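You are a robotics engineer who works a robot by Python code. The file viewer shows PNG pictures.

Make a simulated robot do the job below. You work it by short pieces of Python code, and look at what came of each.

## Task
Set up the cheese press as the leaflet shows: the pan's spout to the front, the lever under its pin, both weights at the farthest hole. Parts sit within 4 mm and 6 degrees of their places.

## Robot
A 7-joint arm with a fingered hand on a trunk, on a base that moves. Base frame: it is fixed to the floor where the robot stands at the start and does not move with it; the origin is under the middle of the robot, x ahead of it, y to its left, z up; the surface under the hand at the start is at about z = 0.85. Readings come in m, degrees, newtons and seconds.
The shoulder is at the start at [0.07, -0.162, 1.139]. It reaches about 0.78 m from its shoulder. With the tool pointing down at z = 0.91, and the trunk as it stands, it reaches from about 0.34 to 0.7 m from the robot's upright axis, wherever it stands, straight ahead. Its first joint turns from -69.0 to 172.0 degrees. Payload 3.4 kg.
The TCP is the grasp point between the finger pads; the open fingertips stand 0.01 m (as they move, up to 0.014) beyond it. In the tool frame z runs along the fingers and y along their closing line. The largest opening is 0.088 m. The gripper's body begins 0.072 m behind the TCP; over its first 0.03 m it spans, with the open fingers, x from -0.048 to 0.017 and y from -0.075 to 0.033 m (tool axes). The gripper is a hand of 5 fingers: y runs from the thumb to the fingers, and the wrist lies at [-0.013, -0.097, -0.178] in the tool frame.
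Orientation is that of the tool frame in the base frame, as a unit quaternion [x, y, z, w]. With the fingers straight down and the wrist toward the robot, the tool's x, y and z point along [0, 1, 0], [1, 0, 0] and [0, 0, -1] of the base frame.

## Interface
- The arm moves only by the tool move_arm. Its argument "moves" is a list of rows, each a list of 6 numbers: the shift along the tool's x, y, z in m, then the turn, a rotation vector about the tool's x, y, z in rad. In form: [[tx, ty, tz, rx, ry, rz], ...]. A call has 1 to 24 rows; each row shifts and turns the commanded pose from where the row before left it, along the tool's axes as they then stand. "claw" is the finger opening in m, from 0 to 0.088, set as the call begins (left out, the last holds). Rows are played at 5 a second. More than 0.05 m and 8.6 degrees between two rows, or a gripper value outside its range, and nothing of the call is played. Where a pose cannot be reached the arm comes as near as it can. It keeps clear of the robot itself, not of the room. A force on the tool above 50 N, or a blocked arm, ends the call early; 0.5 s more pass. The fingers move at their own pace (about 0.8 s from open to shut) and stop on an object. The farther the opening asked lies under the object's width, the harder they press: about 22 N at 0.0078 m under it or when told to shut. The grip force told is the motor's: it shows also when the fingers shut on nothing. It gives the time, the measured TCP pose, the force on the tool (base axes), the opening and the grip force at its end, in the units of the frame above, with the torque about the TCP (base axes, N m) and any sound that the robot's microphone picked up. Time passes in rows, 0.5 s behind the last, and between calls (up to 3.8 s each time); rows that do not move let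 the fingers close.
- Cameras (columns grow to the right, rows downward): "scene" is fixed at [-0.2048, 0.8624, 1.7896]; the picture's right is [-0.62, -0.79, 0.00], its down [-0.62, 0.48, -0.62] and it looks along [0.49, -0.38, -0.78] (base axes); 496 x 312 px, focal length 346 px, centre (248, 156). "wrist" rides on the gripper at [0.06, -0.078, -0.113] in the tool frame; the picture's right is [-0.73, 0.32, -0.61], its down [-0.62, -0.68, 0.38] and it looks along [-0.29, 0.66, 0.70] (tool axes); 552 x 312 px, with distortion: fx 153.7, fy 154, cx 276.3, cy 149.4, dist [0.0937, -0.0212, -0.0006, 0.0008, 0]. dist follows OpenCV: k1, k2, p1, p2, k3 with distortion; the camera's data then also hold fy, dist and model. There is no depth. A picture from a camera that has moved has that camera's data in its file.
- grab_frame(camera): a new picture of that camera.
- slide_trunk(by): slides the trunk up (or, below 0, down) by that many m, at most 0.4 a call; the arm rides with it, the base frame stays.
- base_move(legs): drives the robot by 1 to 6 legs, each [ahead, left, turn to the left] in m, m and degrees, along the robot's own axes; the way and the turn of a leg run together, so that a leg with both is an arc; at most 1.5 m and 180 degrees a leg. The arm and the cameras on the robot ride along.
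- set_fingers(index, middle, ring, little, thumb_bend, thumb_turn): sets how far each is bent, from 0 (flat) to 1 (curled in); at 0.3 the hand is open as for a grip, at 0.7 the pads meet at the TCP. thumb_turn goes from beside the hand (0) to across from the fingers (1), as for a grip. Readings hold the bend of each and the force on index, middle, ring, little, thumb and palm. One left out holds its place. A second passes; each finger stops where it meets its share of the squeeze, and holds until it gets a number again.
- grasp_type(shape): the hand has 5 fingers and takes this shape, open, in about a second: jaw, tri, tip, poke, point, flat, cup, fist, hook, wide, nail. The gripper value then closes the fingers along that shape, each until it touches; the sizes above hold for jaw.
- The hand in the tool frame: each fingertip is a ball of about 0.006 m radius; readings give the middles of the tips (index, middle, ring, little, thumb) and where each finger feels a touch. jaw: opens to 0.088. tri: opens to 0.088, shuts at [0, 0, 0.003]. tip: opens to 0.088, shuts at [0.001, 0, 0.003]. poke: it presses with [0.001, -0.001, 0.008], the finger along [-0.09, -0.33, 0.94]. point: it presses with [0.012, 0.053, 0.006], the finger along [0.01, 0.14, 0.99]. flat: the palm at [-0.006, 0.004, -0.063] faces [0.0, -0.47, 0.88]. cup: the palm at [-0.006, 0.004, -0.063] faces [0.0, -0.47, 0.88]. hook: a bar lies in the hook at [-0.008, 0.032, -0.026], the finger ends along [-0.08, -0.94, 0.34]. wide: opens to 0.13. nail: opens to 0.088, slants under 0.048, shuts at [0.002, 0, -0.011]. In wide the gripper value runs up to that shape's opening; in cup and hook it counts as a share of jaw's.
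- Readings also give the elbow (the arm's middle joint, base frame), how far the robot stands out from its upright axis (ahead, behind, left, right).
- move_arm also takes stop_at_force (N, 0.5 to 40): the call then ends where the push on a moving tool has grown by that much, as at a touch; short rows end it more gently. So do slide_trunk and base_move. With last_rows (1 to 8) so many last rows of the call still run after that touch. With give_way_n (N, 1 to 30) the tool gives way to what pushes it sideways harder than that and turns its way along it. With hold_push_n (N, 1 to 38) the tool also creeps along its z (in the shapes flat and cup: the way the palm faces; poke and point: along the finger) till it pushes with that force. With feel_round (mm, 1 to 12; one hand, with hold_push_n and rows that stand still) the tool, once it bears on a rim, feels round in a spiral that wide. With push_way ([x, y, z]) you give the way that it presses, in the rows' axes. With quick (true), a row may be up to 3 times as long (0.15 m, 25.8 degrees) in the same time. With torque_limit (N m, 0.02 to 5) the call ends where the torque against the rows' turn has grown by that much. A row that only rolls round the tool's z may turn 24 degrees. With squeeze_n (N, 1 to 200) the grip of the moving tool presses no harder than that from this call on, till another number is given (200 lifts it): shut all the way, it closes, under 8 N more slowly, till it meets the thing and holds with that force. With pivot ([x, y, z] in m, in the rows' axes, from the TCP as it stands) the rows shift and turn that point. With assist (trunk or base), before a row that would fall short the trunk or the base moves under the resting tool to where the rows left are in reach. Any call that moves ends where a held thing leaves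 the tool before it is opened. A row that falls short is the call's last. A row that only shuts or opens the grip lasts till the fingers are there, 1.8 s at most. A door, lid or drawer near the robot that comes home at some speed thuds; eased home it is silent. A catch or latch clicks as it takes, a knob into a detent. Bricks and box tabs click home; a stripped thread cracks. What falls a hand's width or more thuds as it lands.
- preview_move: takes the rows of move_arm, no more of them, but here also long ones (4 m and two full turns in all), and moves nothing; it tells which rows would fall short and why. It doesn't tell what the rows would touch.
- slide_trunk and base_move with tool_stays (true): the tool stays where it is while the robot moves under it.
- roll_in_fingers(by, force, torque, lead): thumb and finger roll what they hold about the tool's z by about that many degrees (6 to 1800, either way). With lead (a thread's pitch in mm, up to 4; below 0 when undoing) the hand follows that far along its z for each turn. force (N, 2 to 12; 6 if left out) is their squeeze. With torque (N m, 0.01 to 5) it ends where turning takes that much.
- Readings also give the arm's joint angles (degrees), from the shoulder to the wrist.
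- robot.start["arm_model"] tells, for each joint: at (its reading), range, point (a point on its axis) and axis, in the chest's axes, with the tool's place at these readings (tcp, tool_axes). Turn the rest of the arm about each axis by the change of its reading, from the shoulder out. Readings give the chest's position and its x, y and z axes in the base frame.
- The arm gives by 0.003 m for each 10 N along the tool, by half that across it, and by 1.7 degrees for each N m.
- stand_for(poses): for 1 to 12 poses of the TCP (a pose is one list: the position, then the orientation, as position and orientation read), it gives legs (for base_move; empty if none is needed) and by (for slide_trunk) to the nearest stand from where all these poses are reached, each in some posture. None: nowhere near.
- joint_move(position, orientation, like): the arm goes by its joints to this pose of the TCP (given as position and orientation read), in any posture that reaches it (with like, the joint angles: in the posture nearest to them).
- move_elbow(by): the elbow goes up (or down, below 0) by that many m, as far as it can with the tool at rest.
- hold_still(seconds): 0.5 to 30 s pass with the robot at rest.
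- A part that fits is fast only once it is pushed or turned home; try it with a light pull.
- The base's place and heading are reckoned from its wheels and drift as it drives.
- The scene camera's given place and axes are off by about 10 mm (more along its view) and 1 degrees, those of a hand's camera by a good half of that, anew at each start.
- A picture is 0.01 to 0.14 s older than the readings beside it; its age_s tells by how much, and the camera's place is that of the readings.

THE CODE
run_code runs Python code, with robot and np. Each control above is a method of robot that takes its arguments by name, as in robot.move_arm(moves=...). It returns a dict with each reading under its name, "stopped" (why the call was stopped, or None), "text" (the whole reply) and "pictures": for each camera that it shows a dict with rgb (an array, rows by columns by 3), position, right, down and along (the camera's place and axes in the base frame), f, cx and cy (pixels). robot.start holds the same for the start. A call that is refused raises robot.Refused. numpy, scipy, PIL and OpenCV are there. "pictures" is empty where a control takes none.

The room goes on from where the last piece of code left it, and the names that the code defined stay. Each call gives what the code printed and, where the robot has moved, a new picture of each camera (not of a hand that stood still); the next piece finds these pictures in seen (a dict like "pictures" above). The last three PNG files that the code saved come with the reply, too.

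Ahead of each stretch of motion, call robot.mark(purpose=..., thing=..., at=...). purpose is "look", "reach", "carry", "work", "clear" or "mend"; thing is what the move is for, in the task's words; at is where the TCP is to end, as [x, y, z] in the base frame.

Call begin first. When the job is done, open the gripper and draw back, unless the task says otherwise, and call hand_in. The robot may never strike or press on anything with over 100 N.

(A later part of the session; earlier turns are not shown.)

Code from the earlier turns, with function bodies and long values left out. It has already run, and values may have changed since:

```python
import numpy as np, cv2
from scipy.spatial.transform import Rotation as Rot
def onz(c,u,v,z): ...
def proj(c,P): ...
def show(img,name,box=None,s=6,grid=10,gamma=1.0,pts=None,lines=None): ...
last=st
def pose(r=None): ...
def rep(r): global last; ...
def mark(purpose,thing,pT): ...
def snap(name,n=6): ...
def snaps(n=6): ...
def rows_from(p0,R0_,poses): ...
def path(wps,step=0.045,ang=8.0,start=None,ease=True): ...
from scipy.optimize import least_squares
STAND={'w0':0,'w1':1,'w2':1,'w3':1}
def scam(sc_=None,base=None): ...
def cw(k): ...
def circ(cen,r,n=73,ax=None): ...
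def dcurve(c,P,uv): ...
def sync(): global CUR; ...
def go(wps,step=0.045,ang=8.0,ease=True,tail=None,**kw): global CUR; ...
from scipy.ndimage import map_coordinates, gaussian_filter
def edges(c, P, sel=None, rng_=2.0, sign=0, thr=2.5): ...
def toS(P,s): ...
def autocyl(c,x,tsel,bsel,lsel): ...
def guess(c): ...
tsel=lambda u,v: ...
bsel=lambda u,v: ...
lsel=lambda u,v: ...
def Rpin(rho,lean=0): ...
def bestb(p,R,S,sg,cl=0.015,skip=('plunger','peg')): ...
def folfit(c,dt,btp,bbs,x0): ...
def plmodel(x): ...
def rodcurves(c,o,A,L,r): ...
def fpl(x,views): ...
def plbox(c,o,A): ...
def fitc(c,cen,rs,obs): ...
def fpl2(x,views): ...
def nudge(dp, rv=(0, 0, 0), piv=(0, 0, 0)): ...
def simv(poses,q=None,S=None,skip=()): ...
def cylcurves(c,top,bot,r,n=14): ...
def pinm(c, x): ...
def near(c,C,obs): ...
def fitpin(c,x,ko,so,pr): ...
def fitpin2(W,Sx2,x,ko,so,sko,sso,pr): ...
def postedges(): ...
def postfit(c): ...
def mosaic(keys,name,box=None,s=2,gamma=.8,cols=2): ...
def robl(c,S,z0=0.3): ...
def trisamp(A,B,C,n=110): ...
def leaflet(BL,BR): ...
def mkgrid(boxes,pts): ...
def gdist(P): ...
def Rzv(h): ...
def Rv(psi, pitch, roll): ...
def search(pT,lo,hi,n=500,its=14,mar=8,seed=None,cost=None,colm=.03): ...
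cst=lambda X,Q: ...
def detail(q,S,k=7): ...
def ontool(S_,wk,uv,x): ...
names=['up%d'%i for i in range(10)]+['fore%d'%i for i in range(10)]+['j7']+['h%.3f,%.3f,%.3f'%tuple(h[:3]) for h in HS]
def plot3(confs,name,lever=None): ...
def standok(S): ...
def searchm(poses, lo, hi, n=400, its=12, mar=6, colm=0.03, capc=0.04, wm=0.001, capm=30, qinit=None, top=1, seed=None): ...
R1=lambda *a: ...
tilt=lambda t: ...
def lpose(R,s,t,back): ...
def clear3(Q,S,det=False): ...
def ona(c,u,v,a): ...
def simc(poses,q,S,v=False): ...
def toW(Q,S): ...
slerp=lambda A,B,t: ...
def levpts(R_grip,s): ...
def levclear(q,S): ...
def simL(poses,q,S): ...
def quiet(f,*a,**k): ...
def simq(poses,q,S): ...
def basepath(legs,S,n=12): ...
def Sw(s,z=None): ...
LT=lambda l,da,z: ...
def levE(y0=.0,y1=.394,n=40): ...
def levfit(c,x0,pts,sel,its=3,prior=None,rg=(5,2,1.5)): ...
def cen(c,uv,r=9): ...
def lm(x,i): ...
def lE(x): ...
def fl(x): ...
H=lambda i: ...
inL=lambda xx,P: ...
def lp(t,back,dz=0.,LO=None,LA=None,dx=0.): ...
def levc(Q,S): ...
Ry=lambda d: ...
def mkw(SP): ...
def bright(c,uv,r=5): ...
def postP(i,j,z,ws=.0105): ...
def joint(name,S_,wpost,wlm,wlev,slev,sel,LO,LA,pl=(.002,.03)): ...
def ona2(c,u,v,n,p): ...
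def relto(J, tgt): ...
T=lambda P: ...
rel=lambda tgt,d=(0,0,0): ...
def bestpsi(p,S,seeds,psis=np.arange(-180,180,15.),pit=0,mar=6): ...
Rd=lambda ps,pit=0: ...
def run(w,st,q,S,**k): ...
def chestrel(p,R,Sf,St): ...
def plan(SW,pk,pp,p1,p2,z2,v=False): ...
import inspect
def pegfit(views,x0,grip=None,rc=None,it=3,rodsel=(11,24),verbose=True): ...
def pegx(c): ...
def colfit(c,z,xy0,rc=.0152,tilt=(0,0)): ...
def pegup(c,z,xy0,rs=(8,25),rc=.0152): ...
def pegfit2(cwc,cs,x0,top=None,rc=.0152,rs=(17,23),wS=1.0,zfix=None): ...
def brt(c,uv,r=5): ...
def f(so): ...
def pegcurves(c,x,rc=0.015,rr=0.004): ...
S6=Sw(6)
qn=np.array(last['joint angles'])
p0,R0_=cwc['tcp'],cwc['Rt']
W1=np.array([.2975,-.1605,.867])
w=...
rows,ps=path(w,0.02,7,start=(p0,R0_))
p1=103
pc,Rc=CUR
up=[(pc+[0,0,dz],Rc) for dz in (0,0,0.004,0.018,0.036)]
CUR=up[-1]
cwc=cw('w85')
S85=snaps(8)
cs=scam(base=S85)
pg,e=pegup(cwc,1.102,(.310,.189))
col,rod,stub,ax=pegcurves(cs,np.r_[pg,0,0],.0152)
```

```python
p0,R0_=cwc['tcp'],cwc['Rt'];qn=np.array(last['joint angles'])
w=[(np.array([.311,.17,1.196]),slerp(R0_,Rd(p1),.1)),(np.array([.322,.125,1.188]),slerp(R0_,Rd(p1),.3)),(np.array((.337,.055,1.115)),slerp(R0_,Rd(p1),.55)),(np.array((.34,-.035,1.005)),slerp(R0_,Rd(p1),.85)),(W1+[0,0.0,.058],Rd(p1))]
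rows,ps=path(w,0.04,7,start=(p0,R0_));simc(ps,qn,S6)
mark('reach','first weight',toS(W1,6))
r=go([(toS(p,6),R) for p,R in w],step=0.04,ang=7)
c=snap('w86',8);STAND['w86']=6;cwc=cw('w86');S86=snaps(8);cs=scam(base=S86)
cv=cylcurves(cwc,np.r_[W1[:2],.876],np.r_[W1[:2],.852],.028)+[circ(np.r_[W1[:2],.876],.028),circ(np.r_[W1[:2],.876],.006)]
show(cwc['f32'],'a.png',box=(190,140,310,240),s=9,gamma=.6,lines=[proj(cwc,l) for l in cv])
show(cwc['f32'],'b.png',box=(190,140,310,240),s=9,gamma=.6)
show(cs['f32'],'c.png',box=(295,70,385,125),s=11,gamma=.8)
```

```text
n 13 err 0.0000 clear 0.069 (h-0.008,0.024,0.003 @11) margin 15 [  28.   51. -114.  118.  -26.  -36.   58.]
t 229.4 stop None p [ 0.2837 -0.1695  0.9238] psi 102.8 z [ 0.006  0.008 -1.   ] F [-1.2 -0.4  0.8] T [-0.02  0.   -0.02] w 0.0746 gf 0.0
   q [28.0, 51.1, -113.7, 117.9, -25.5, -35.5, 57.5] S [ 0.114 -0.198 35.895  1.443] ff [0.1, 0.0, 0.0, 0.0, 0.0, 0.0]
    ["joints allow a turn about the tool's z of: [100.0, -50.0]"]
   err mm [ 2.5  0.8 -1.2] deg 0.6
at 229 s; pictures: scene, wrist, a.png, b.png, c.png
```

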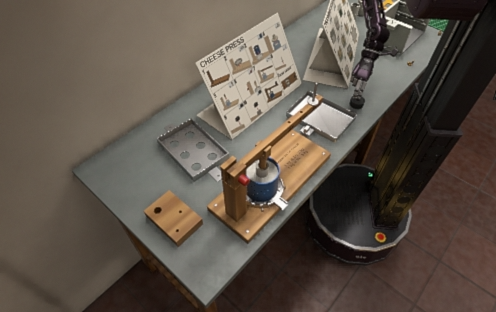

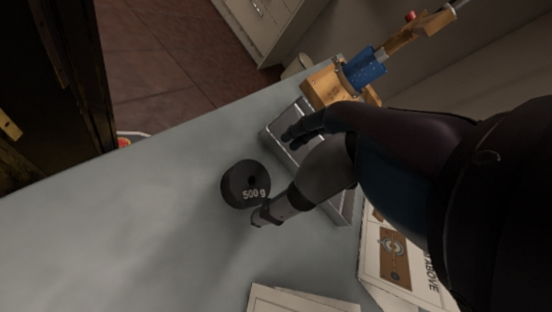

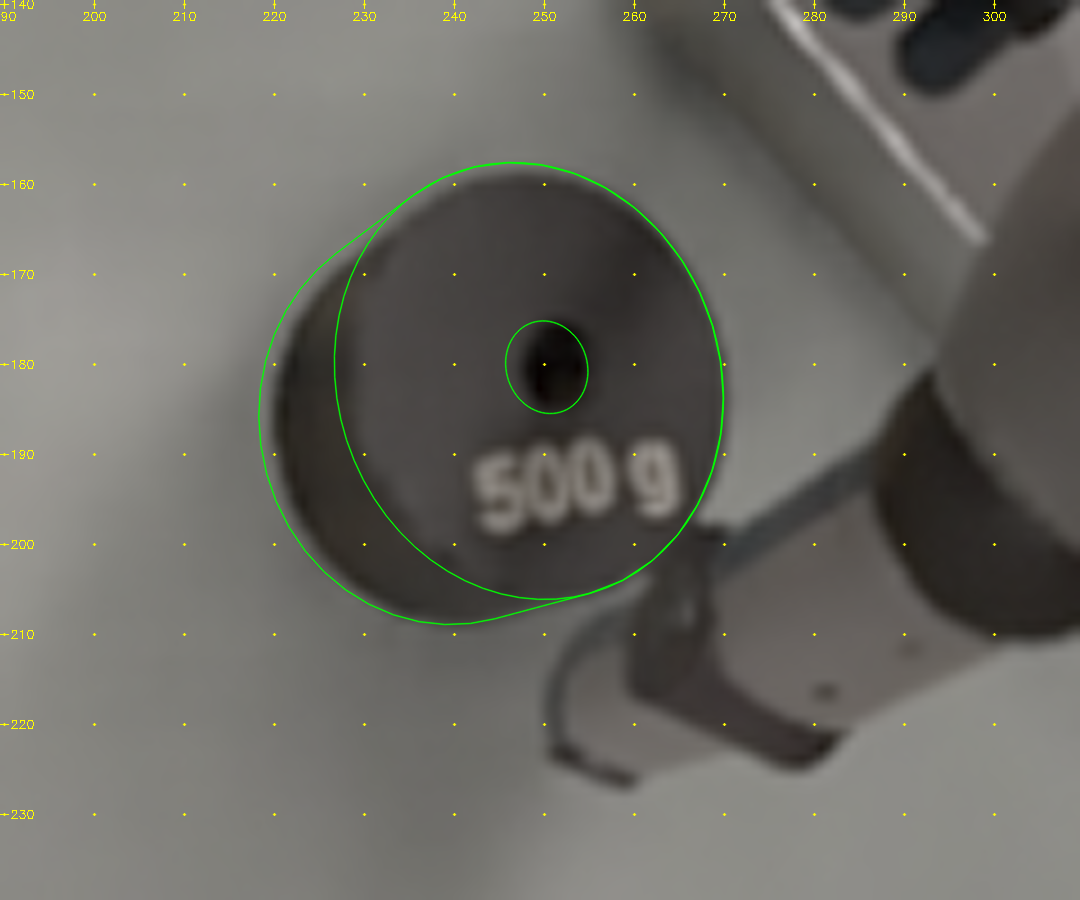

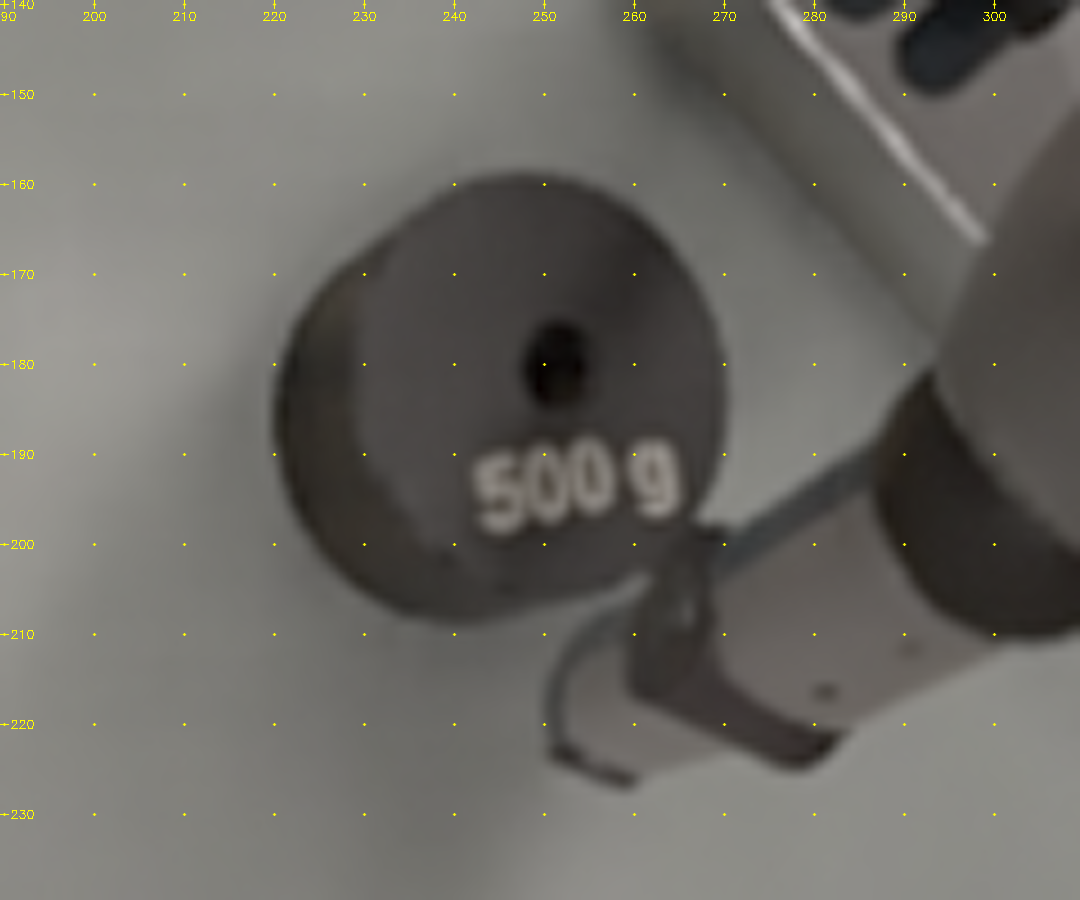

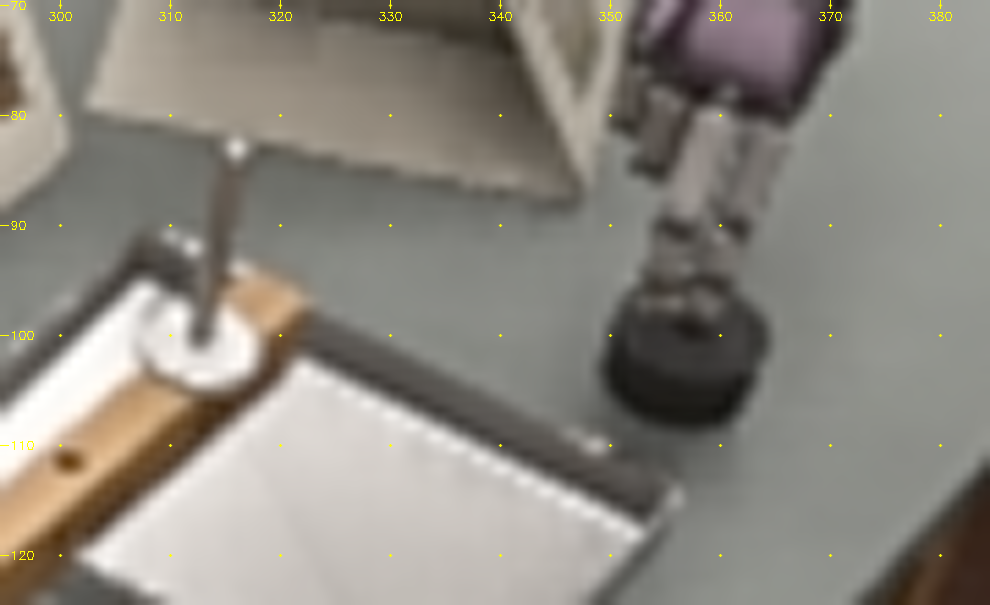

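```python
def wfit(c,xy,zb=.852,h=.024,r=.0275,free=True,mask=None,rng=2.5):
    y=np.r_[xy,r,h]
    def cur(y): return cylcurves(c,np.r_[y[:2],zb+y[3]],np.r_[y[:2],zb],y[2])
    for it in range(3):
        C=cur(y);ob=[]
        for l in C[2:]: ob+=edges(c,l,rng_=rng,thr=12)
        if mask is not None: ob=[p for p in ob if mask(*p)]
        hc=circ(np.r_[y[:2],zb+y[3]],.0052,25);oh=edges(c,hc,rng_=2,thr=4)
        def f(z):
            yy=z[:4] if free else np.r_[z[:2],r,h]
            return np.r_[near(c,cur(yy),ob),dcurve(c,circ(np.r_[yy[:2],zb+yy[3]],z[4]),oh)]
        o=least_squares(f,np.r_[y,.0052],x_scale=.001,loss='soft_l1',f_scale=.4);y=o.x[:4] if free else np.r_[o.x[:2],r,h]
    print('w',y.round(4),'hole r %.4f rms %.2f'%(o.x[4],o.fun.std()),'tool',(c['Rt'].T@(np.r_[y[:2],zb+y[3]]-c['tcp'])).round(4));return y,cur(y)+[circ(np.r_[y[:2],zb+y[3]],o.x[4])],ob+oh
y,C,ob=wfit(cwc,(.2985,-.1595),mask=lambda u,v:not(u>256 and v>194))
show(cwc['f32'],'a.png',box=(205,150,285,220),s=13,gamma=.6,lines=[proj(cwc,l) for l in C],pts=ob)
print(cwc['tcp'],CUR[0],pose()[0],onz(cs,357.2,99.3,.876))
```

```text
w [ 0.2985 -0.1602  0.0274  0.0247] hole r 0.0053 rms 0.38 tool [ 0.0027 -0.001   0.047 ]
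[ 0.30063713 -0.15877189  0.92372174] [ 0.28116189 -0.17031359  0.925     ] [ 0.28367024 -0.16953443  0.9238    ] [ 0.29738988 -0.1608479   0.876     ]
at 229 s; pictures: a.png
```

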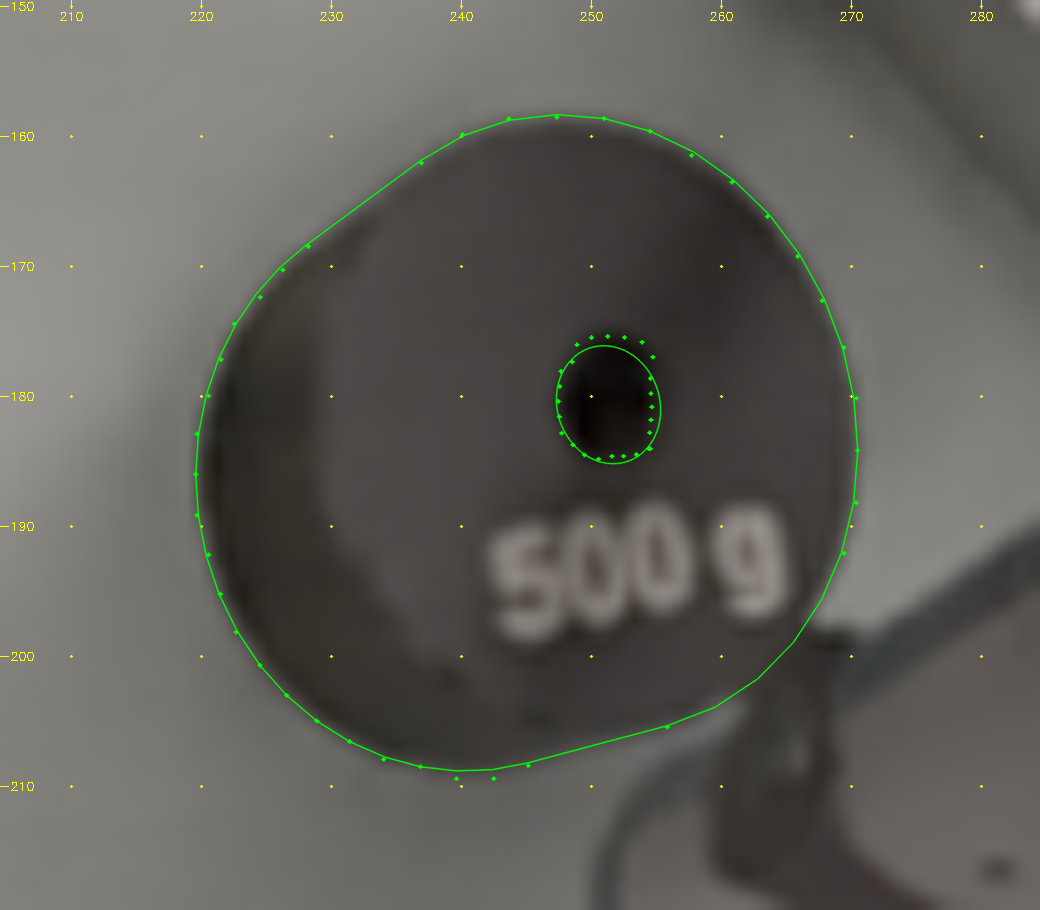

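```python
tg=np.array([y[0]-.0003,y[1],.869]);rv=np.degrees(np.cross(cwc['Rt'][:,2],[0,0,-1]))
r=go([nudge(tg-cwc['tcp'],rv)],step=0.02,ang=3)
c=snap('w87',6);STAND['w87']=6;cwc=cw('w87');print(cwc['tcp'],r['finger forces'])
y,C,ob=wfit(cwc,y[:2],h=.0245,r=.0274,free=False,mask=lambda u,v:u<285 and v<195)
tp=cwc['tcp']+np.array(r['fingertips'])[[0,1,4]]@cwc['Rt'].T
show(cwc['f32'],'a.png',box=(215,120,335,235),s=9,gamma=.6,lines=[proj(cwc,l) for l in C],pts=ob+list(proj(cwc,tp)))
```

```text
t 230.6 stop None p [ 0.2815 -0.1684  0.8697] psi 102.7 z [-0.002  0.002 -1.   ] F [ 0.1 -0.  -0.3] T [0.   0.01 0.  ] w 0.0746 gf 0.1
   q [21.2, 45.8, -108.4, 103.5, -31.5, -27.8, 62.6] S [ 0.114 -0.198 35.899  1.443] ff [0.1, 0.0, 0.1, 0.1, 0.1, 0.0]
    ["joints allow a turn about the tool's z of: [110.0, -50.0]"]
   err mm [ 2.8  3.3 -0.6] deg 0.5
[ 0.29721373 -0.15879614  0.86836915] [0.1, 0.0, 0.1, 0.1, 0.1, 0.0]
Traceback (most recent call last):
  File "code186", line 12, in wfit
    o=least_squares(f,np.r_[y,.0052],x_scale=.001,loss='soft_l1',f_scale=.4);y=o.x[:4] if free else np.r_[o.x[:2],r,h]
  File "code186", line 11, in f
    return np.r_[near(c,cur(yy),ob),dcurve(c,circ(np.r_[yy[:2],zb+yy[3]],z[4]),oh)]
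                 ~~~~^^^^^^^^^^^^^^
  File "code94", line 12, in near
    d=np.array([dcurve(c,l,obs) for l in C]);return d[np.abs(d).argmin(0),np.arange(len(obs))]
                ~~~~~~^^^^^^^^^
  File "code16", line 12, in dcurve
    t=np.clip(((uv-a)*d).sum(-1)/((d*d).sum(-1)+1e-12),0,1);e=uv-a-t[...,None]*d;n=np.linalg.norm(e,axis=-1);i=n.argmin(1);k=np.arange(len(i))
                ~~^~
ValueError: operands could not be broadcast together with shapes (0,1) (13,2)
at 231 s; pictures: scene, wrist
```

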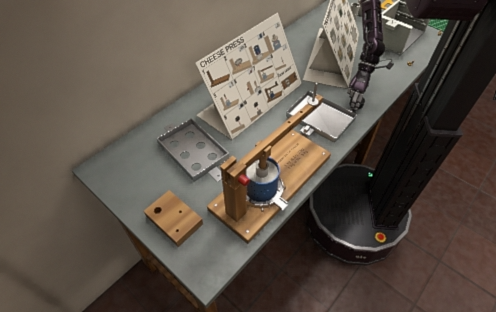

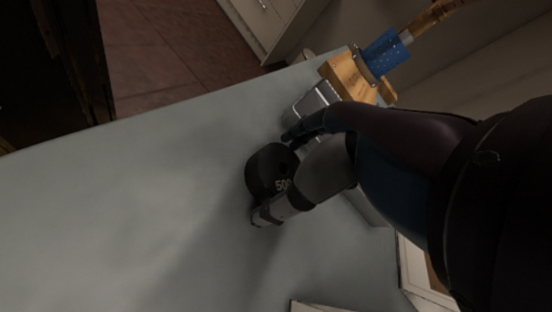

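```python
y=np.array([.2985,-.1602,.0274,.0245])
C=cylcurves(cwc,np.r_[y[:2],.8765],np.r_[y[:2],.852],.0274)+[circ(np.r_[y[:2],.8765],.0053)]
tp=cwc['tcp']+np.array(last['fingertips'])[[0,1,4]]@cwc['Rt'].T
show(cwc['f32']*2,'a.png',box=(230,120,330,235),s=9,gamma=.7,lines=[proj(cwc,l) for l in C],pts=list(proj(cwc,tp)))
print(cwc['Rt'].T@(np.r_[y[:2],.8765]-cwc['tcp']))
```

```text
[-0.00090454 -0.0016726  -0.00813144]
at 231 s; pictures: a.png
```

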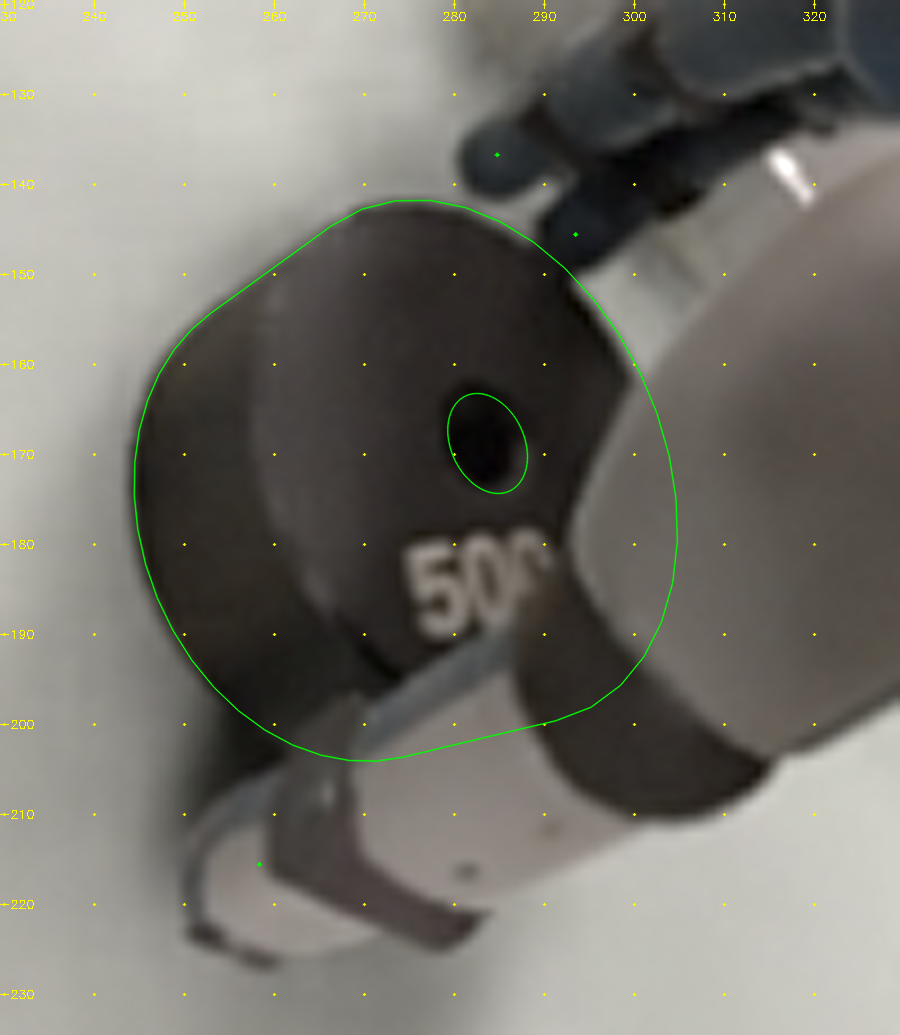

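```python
r=rep(robot.move_arm(moves=[[0]*6]*2,claw=0.04));print(r['fingertips'])
c=snap('w88',8);STAND['w88']=6;cwc=cw('w88')
tp=cwc['tcp']+np.array(last['fingertips'])[[0,1,4]]@cwc['Rt'].T
C=cylcurves(cwc,np.r_[y[:2],.8765],np.r_[y[:2],.852],.0274)+[circ(np.r_[y[:2],.8765],.0053)]
show(cwc['f32']*2,'a.png',box=(230,120,330,235),s=9,gamma=.7,lines=[proj(cwc,l) for l in C],pts=list(proj(cwc,tp)))
```

```text
t 232.2 stop None p [ 0.2816 -0.1687  0.8699] psi 102.7 z [-0.002 -0.    -1.   ] F [-0.1 -0.1  0.4] T [-0.02 -0.03  0.01] w 0.0434 gf 11.6
   q [21.3, 45.8, -108.5, 103.6, -31.4, -27.9, 62.6] S [ 0.114 -0.198 35.899  1.443] ff [7.2, 7.5, 0.0, 0.1, 15.5, 0.0]
    ['mean force: [0.22, -0.62, 0.24]', 'touch: [[0.0058, 0.0273, 0.0024], [-0.0067, 0.027, 0.0026], -, -, [0.0001, -0.0269, 0.0027]]', "joints allow a turn about the tool's z of: [110.0, -50.0]"]
[[0.0075, 0.0301, 0.0031], [-0.0065, 0.0304, 0.0034], [-0.0213, -0.0055, -0.0515], [-0.0301, -0.0056, -0.0571], [-0.0001, -0.0306, 0.0022]]
at 232 s; pictures: scene, wrist, a.png
```

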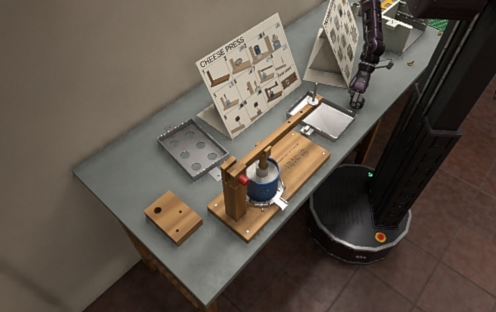

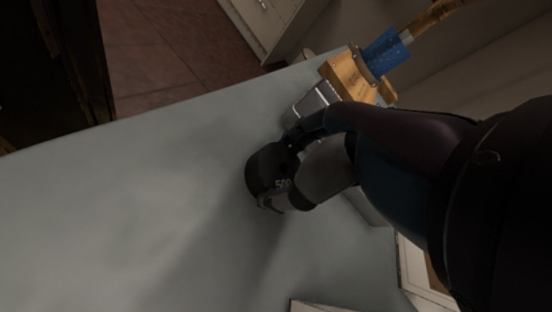

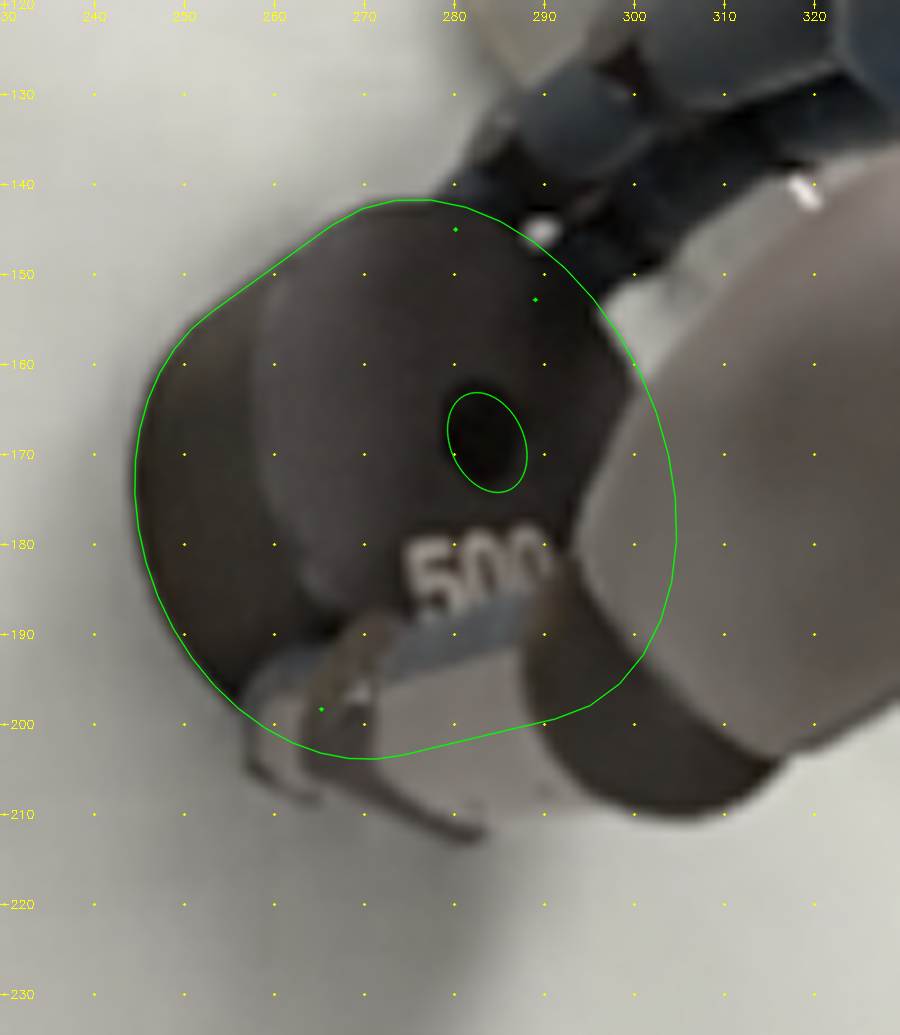

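```python
mark('carry','first weight',toS(np.array([0.3095,0.188,1.119]),6))
r=go([nudge((0,0,0.03))],step=0.012,claw=0.034);print(r['fingertips'])
c=snap('w89',8);STAND['w89']=6;cwc=cw('w89');c88=cw('w88')
def wcur(c,x,r=.0272,h=.0245,rh=.0053):
    # x: top centre (3) + tilt rotvec xy, world
    A=Rot.from_rotvec([x[3],x[4],0]).as_matrix();o=np.array(x[:3]);return cylcurves(c,o,o-h*A[:,2],r)+[circ(o,rh,25,ax=A),circ(o,r,49,ax=A)],A[:,2]
wT=c88['Rt'].T@(np.array([.2982,-.1597,.8765])-c88['tcp']);waT=c88['Rt'].T@np.array([0,0,1.])
def wx(c):
    a=c['Rt']@waT;return np.r_[c['tcp']+c['Rt']@wT,-a[1],a[0]]
C,_=wcur(cwc,wx(cwc));print(wT)
show(cwc['f32']*2,'a.png',box=(230,120,330,235),s=9,gamma=.7,lines=[proj(cwc,l) for l in C])
```

```text
t 233.5 stop None p [ 0.2818 -0.1678  0.8998] psi 102.7 z [-0.     0.002 -1.   ] F [ 0.7 -0.4 -4.9] T [0.01 0.03 0.03] w 0.0414 gf 21.0
   q [25.5, 48.5, -112.4, 111.7, -28.1, -32.6, 60.4] S [ 0.115 -0.198 35.899  1.443] ff [10.5, 11.8, 0.0, 0.0, 22.5, 0.0]
    ['touch: [[0.0067, 0.0259, 0.003], [-0.0073, 0.0277, 0.0027], -, -, [0.0002, -0.027, 0.0023]]', "joints allow a turn about the tool's z of: [110.0, -50.0]"]
   err mm [ 3.1  4.  -0.5] deg 0.5
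[[0.0081, 0.0286, 0.0031], [-0.0065, 0.0304, 0.0034], [-0.0204, -0.0056, -0.0543], [-0.0307, -0.0056, -0.0596], [0.0002, -0.0304, 0.001]]
[-0.00079839 -0.00083675 -0.00787538]
at 234 s; pictures: scene, wrist, a.png
```

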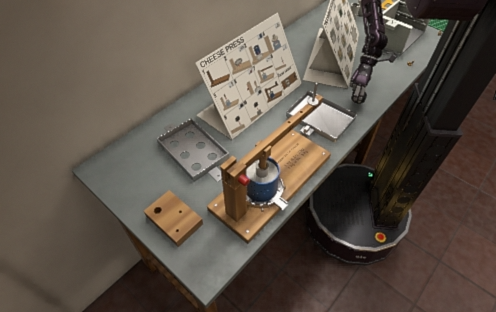

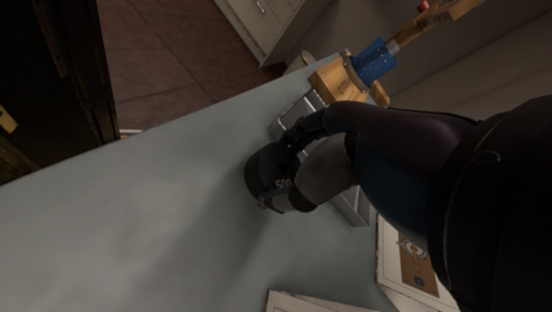

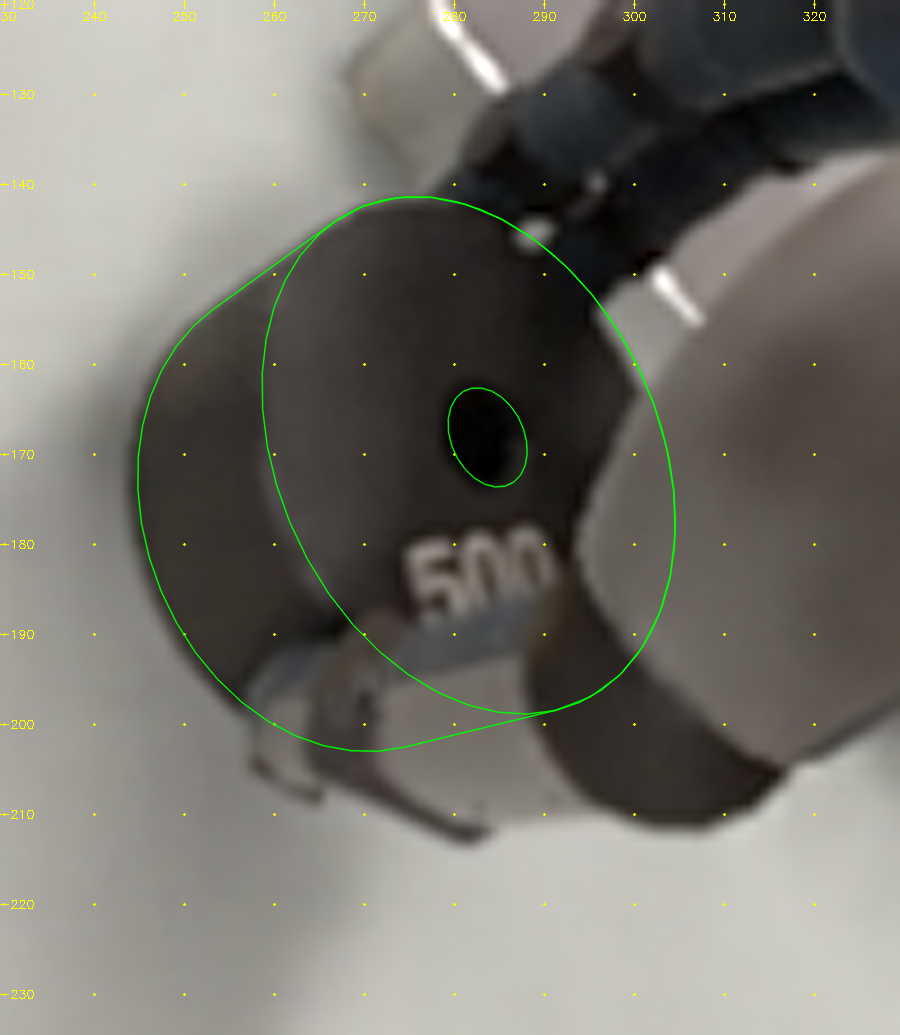

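```python
p0,R0_=cwc['tcp'],cwc['Rt'];qn=np.array(last['joint angles']);pp=105
PG=np.array([0.3093,0.1878,1.102])
w=[(np.array([.305,-.145,.935]),Rd(p1)),(np.array((.338,-.04,1.01)),Rd(103.5)),(np.array((.337,.045,1.12)),Rd(104)),(np.array([.325,.105,1.188]),Rd(104.5)),(np.array([.313,.16,1.204]),Rd(pp)),(np.array([PG[0]-.001,PG[1]+.0005,1.200]),Rd(pp))]
rows,ps=path(w,0.035,7,start=(p0,R0_));simc(ps,qn,S6);print(np.array([p for p,R in ps]).round(3)[-9:])
r=go([(toS(p,6),R) for p,R in w],step=0.035,ang=7);print(r['fingertips'])
c=snap('w90',10);STAND['w90']=6;cwc=cw('w90');S90=snaps(10);cs=scam(base=S90)
C,_=wcur(cwc,wx(cwc));print(wx(cwc),cwc['tcp'])
col,rod,stub,ax=pegcurves(cwc,np.r_[PG,0,0],.0152)
show(cwc['f32']*1.3,'a.png',box=(210,130,320,230),s=10,gamma=.6,lines=[proj(cwc,l) for l in C+col+rod])
C,_=wcur(cs,wx(cwc));col,rod,stub,ax=pegcurves(cs,np.r_[PG,0,0],.0152)
show(cs['f32'],'b.png',box=(295,60,340,115),s=17,gamma=.7,lines=[proj(cs,l) for l in C[:4]+col+rod])
show(cs['f32'],'c.png',box=(295,60,340,115),s=17,gamma=.7)
```

```text
n 16 err 0.0000 clear 0.065 (h-0.008,0.024,0.003 @0) margin 12 [ 83.   4. -97. 107.  57. -56.  44.]
[[0.338 0.005 1.066]
 [0.337 0.024 1.093]
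 [0.337 0.044 1.119]
 [0.335 0.064 1.145]
 [0.33  0.083 1.171]
 [0.324 0.109 1.19 ]
 [0.317 0.139 1.201]
 [0.311 0.171 1.203]
 [0.308 0.188 1.2  ]]
t 238.1 stop None p [0.293  0.1802 1.1975] psi 104.7 z [ 0.004  0.006 -1.   ] F [ 0.5 -1.  -4.3] T [0.03 0.02 0.01] w 0.0412 gf 19.6
   q [83.2, 3.7, -97.0, 107.5, 55.7, -56.3, 44.5] S [ 0.116 -0.197 35.899  1.443] ff [10.2, 11.8, 0.0, 0.0, 21.3, 0.0]
    ['touch: [[0.0063, 0.0258, 0.0029], [-0.0069, 0.0267, 0.003], -, -, [-0.0006, -0.0273, 0.0022]]', "joints allow a turn about the tool's z of: [70.0, -100.0]"]
   err mm [ 0.5  1.7 -2.5] deg 0.5
[[0.0063, 0.0291, 0.0033], [-0.0065, 0.0304, 0.0034], [-0.0209, -0.0038, -0.0543], [-0.0307, -0.0056, -0.0596], [-0.0011, -0.0299, 0.0029]]
[ 0.30839597  0.18743232  1.20474304  0.00390545 -0.00502349] [0.30743318 0.18804019 1.19686505]
at 238 s; pictures: scene, wrist, a.png, b.png, c.png
```

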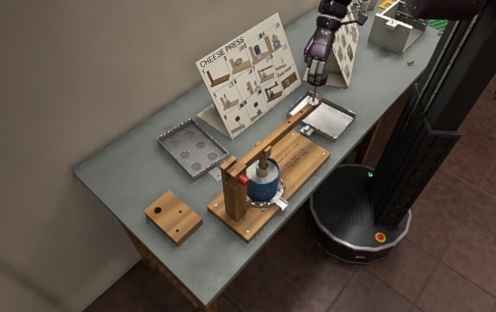

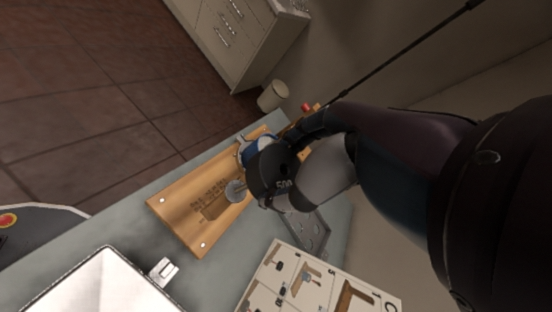

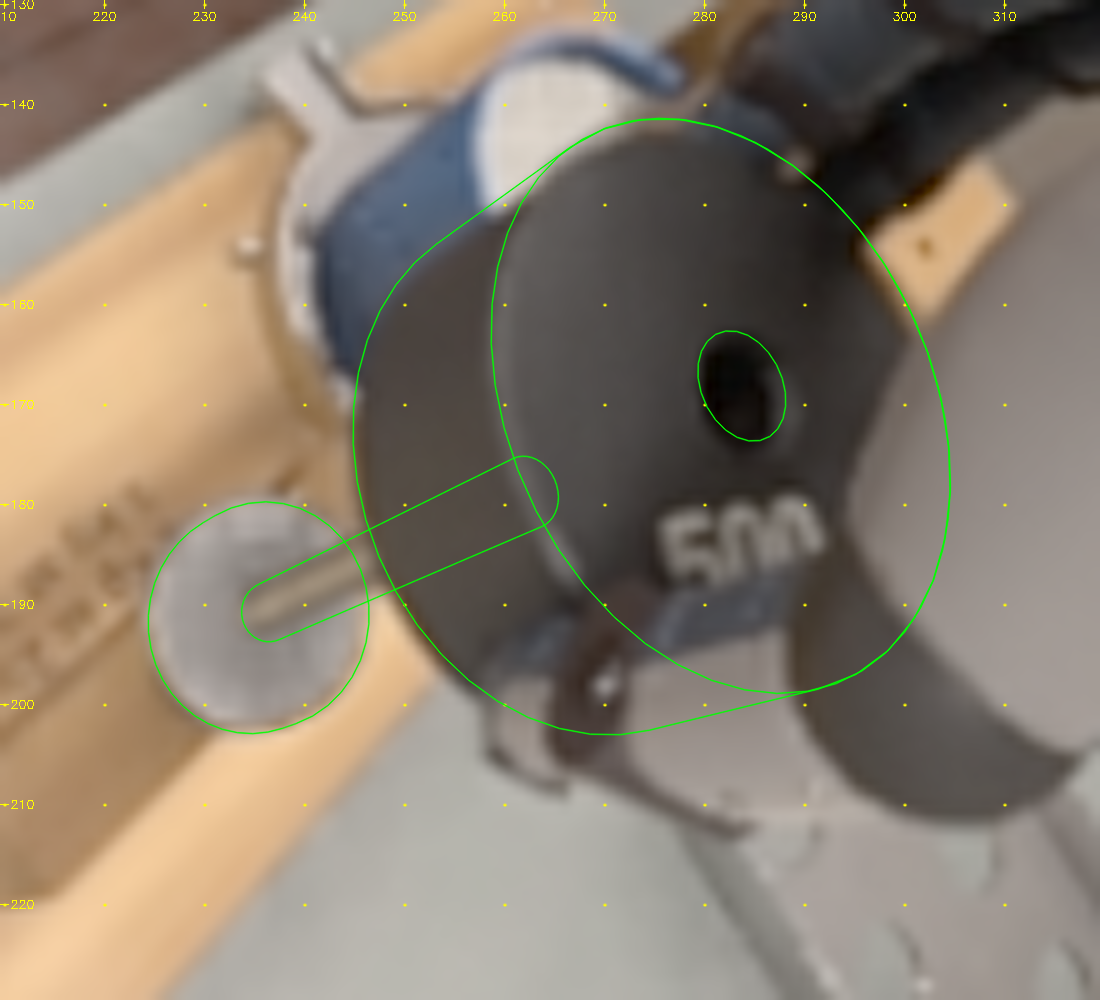

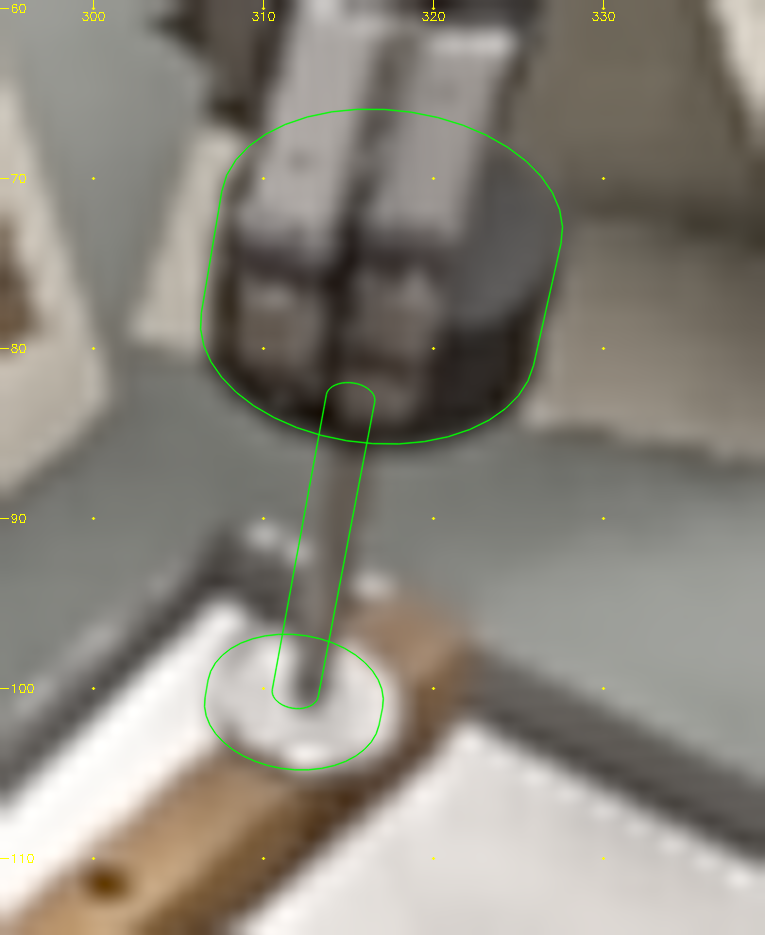

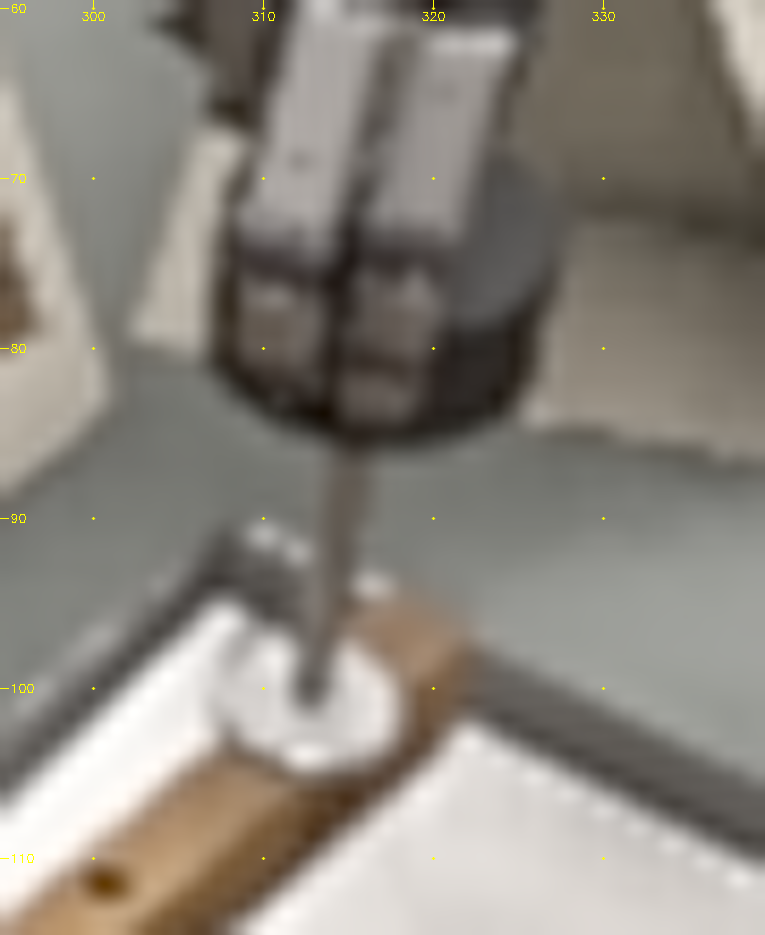

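```python
def wfit2(c,x0,sel,mask=None,rng=1.8,thr=6,hole=False):
    x=np.array(x0,float)
    for _ in range(3):
        C,_a=wcur(c,x);ob=[]
        for i in sel: ob+=edges(c,C[i],rng_=rng,thr=thr)
        if mask: ob=[p for p in ob if mask(*p)]
        oh=edges(c,C[4],rng_=1.5,thr=3) if hole else []
        def f(y):
            C,_a=wcur(c,np.r_[y,x[2:]]);return np.r_[near(c,C[:4],ob),dcurve(c,C[4],oh) if oh else []]
        o=least_squares(f,x[:2],x_scale=.001,loss='soft_l1',f_scale=.4);x[:2]=o.x
    return x,o.fun.std(),ob+oh
def rodscene(cs,PG,rs=(8,16)):
    # centre line of the rod in the scene picture -> lateral offset from PG (m, to the picture's right)
    g=cs['f32'][...,0]-cs['f32'][...,1];out=[]
    for L in np.linspace(.035,.056,8):
        u,v=proj(cs,PG+[0,0,L])[0];us=u+np.arange(-3.5,3.51,.1);s=map_coordinates(cs['f32'][...,1],[np.full_like(us,v),us],order=1)
        bg=np.linspace(s[:5].mean(),s[-5:].mean(),len(s));w=np.clip(bg-s,0,None);out.append((w*us).sum()/w.sum()-u)
    return np.array(out)
xw=wx(cwc)
a_,e,ob=wfit2(cwc,xw,(0,1,2,3),mask=lambda u,v:(u<275 and v<197),hole=True);print('weight wrist',a_[:3].round(4),e)
b_,e,ob2=wfit2(cs,xw,(0,1,2),mask=lambda u,v:v>74);print('weight scene',b_[:3].round(4),e)
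print('collar wrist',colfit(cwc,1.102,PG[:2]),'scene',colfit(cs,1.102,PG[:2]))
print('rod px',rodscene(cs,PG).round(2), 'px per mm',(proj(cs,PG+[-.000885,-.000465,.05])-proj(cs,PG+[0,0,.05])))
cs86=scam(base=S86);tp_=brt(cs86,(316,83),2);print(tp_,onz(cs86,*tp_,1.165),rodscene(cs86,PG).round(2))
c85=cw('w85');print(colfit(c85,1.102,PG[:2]),onz(c85,268.8,174.6,1.166),onz(cw('w77'),286.5,164,.953))
print(cwc['position'])
```

```text
weight wrist [0.3089 0.1863 1.2047] 0.46374209435855396
weight scene [0.3084 0.1874 1.2047] 0.39040812423159055
collar wrist (array([0.3092, 0.1883, 1.102 ]), np.float64(0.42), array([[236.62, 190.36]])) scene (array([0.3093, 0.1878, 1.102 ]), np.float64(0.67), array([[311.87, 100.26]]))
rod px [0.28 0.25 0.59 0.92 0.87 0.81 0.79 0.33] px per mm [[0.35146625 0.05307606]]
[316.  83.] [0.30840268 0.18423041 1.165     ] [0.72 0.45 0.65 0.86 0.78 0.74 0.8  0.94]
(array([0.3092, 0.1871, 1.102 ]), np.float64(0.4), array([[242.66, 189.53]])) [0.30814923 0.18557255 1.166     ] [0.43977525 0.63444234 0.953     ]
[0.27429147 0.09111288 1.30635426]
at 238 s; pictures: none, as the robot has not moved
```

```python
A_=nudge((-0.0003,-0.0009,-0.005));B_=(A_[0]+[0,0,-0.030],A_[1])
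r=go([A_,B_],step=0.005,ease=False,stop_at_force=3.0);print(r['fingertips'])
c=snap('w91',10);STAND['w91']=6;cwc=cw('w91');S91=snaps(10);cs=scam(base=S91)
C,_=wcur(cwc,wx(cwc));print(wx(cwc),cwc['tcp'])
col,rod,stub,ax=pegcurves(cwc,np.r_[PG,0,0],.0152)
show(cwc['f32']*1.3,'a.png',box=(210,130,320,230),s=10,gamma=.6,lines=[proj(cwc,l) for l in C+col+rod])
C,_=wcur(cs,wx(cwc));col,rod,stub,ax=pegcurves(cs,np.r_[PG,0,0],.0152)
show(cs['f32'],'b.png',box=(295,60,340,115),s=17,gamma=.7,lines=[proj(cs,l) for l in C[:4]+col+rod])
```

```text
t 240.1 stop None p [0.2934 0.1787 1.1653] psi 104.7 z [ 0.004  0.006 -1.   ] F [-0.6  0.2 -5.1] T [ 0.    0.02 -0.02] w 0.041 gf 20.0
   q [79.0, 3.5, -99.5, 105.5, 51.1, -54.3, 44.3] S [ 0.116 -0.197 35.899  1.443] ff [10.0, 10.9, 0.0, 0.1, 20.2, 0.1]
    ['touch: [[0.0061, 0.0259, 0.0032], [-0.0074, 0.026, 0.0034], -, -, [-0.0011, -0.0267, 0.0028]]', "joints allow a turn about the tool's z of: [70.0, -100.0]"]
   err mm [1.1 1.1 0.3] deg 0.5
[[0.0063, 0.0291, 0.0033], [-0.0065, 0.0304, 0.0034], [-0.0209, -0.0038, -0.0543], [-0.0307, -0.0056, -0.0596], [-0.0001, -0.0308, 0.0033]]
[ 0.30848196  0.18852612  1.17183528  0.00355385 -0.0056532 ] [0.30752367 0.18913043 1.16395647]
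at 240 s; pictures: scene, wrist, a.png, b.png
```

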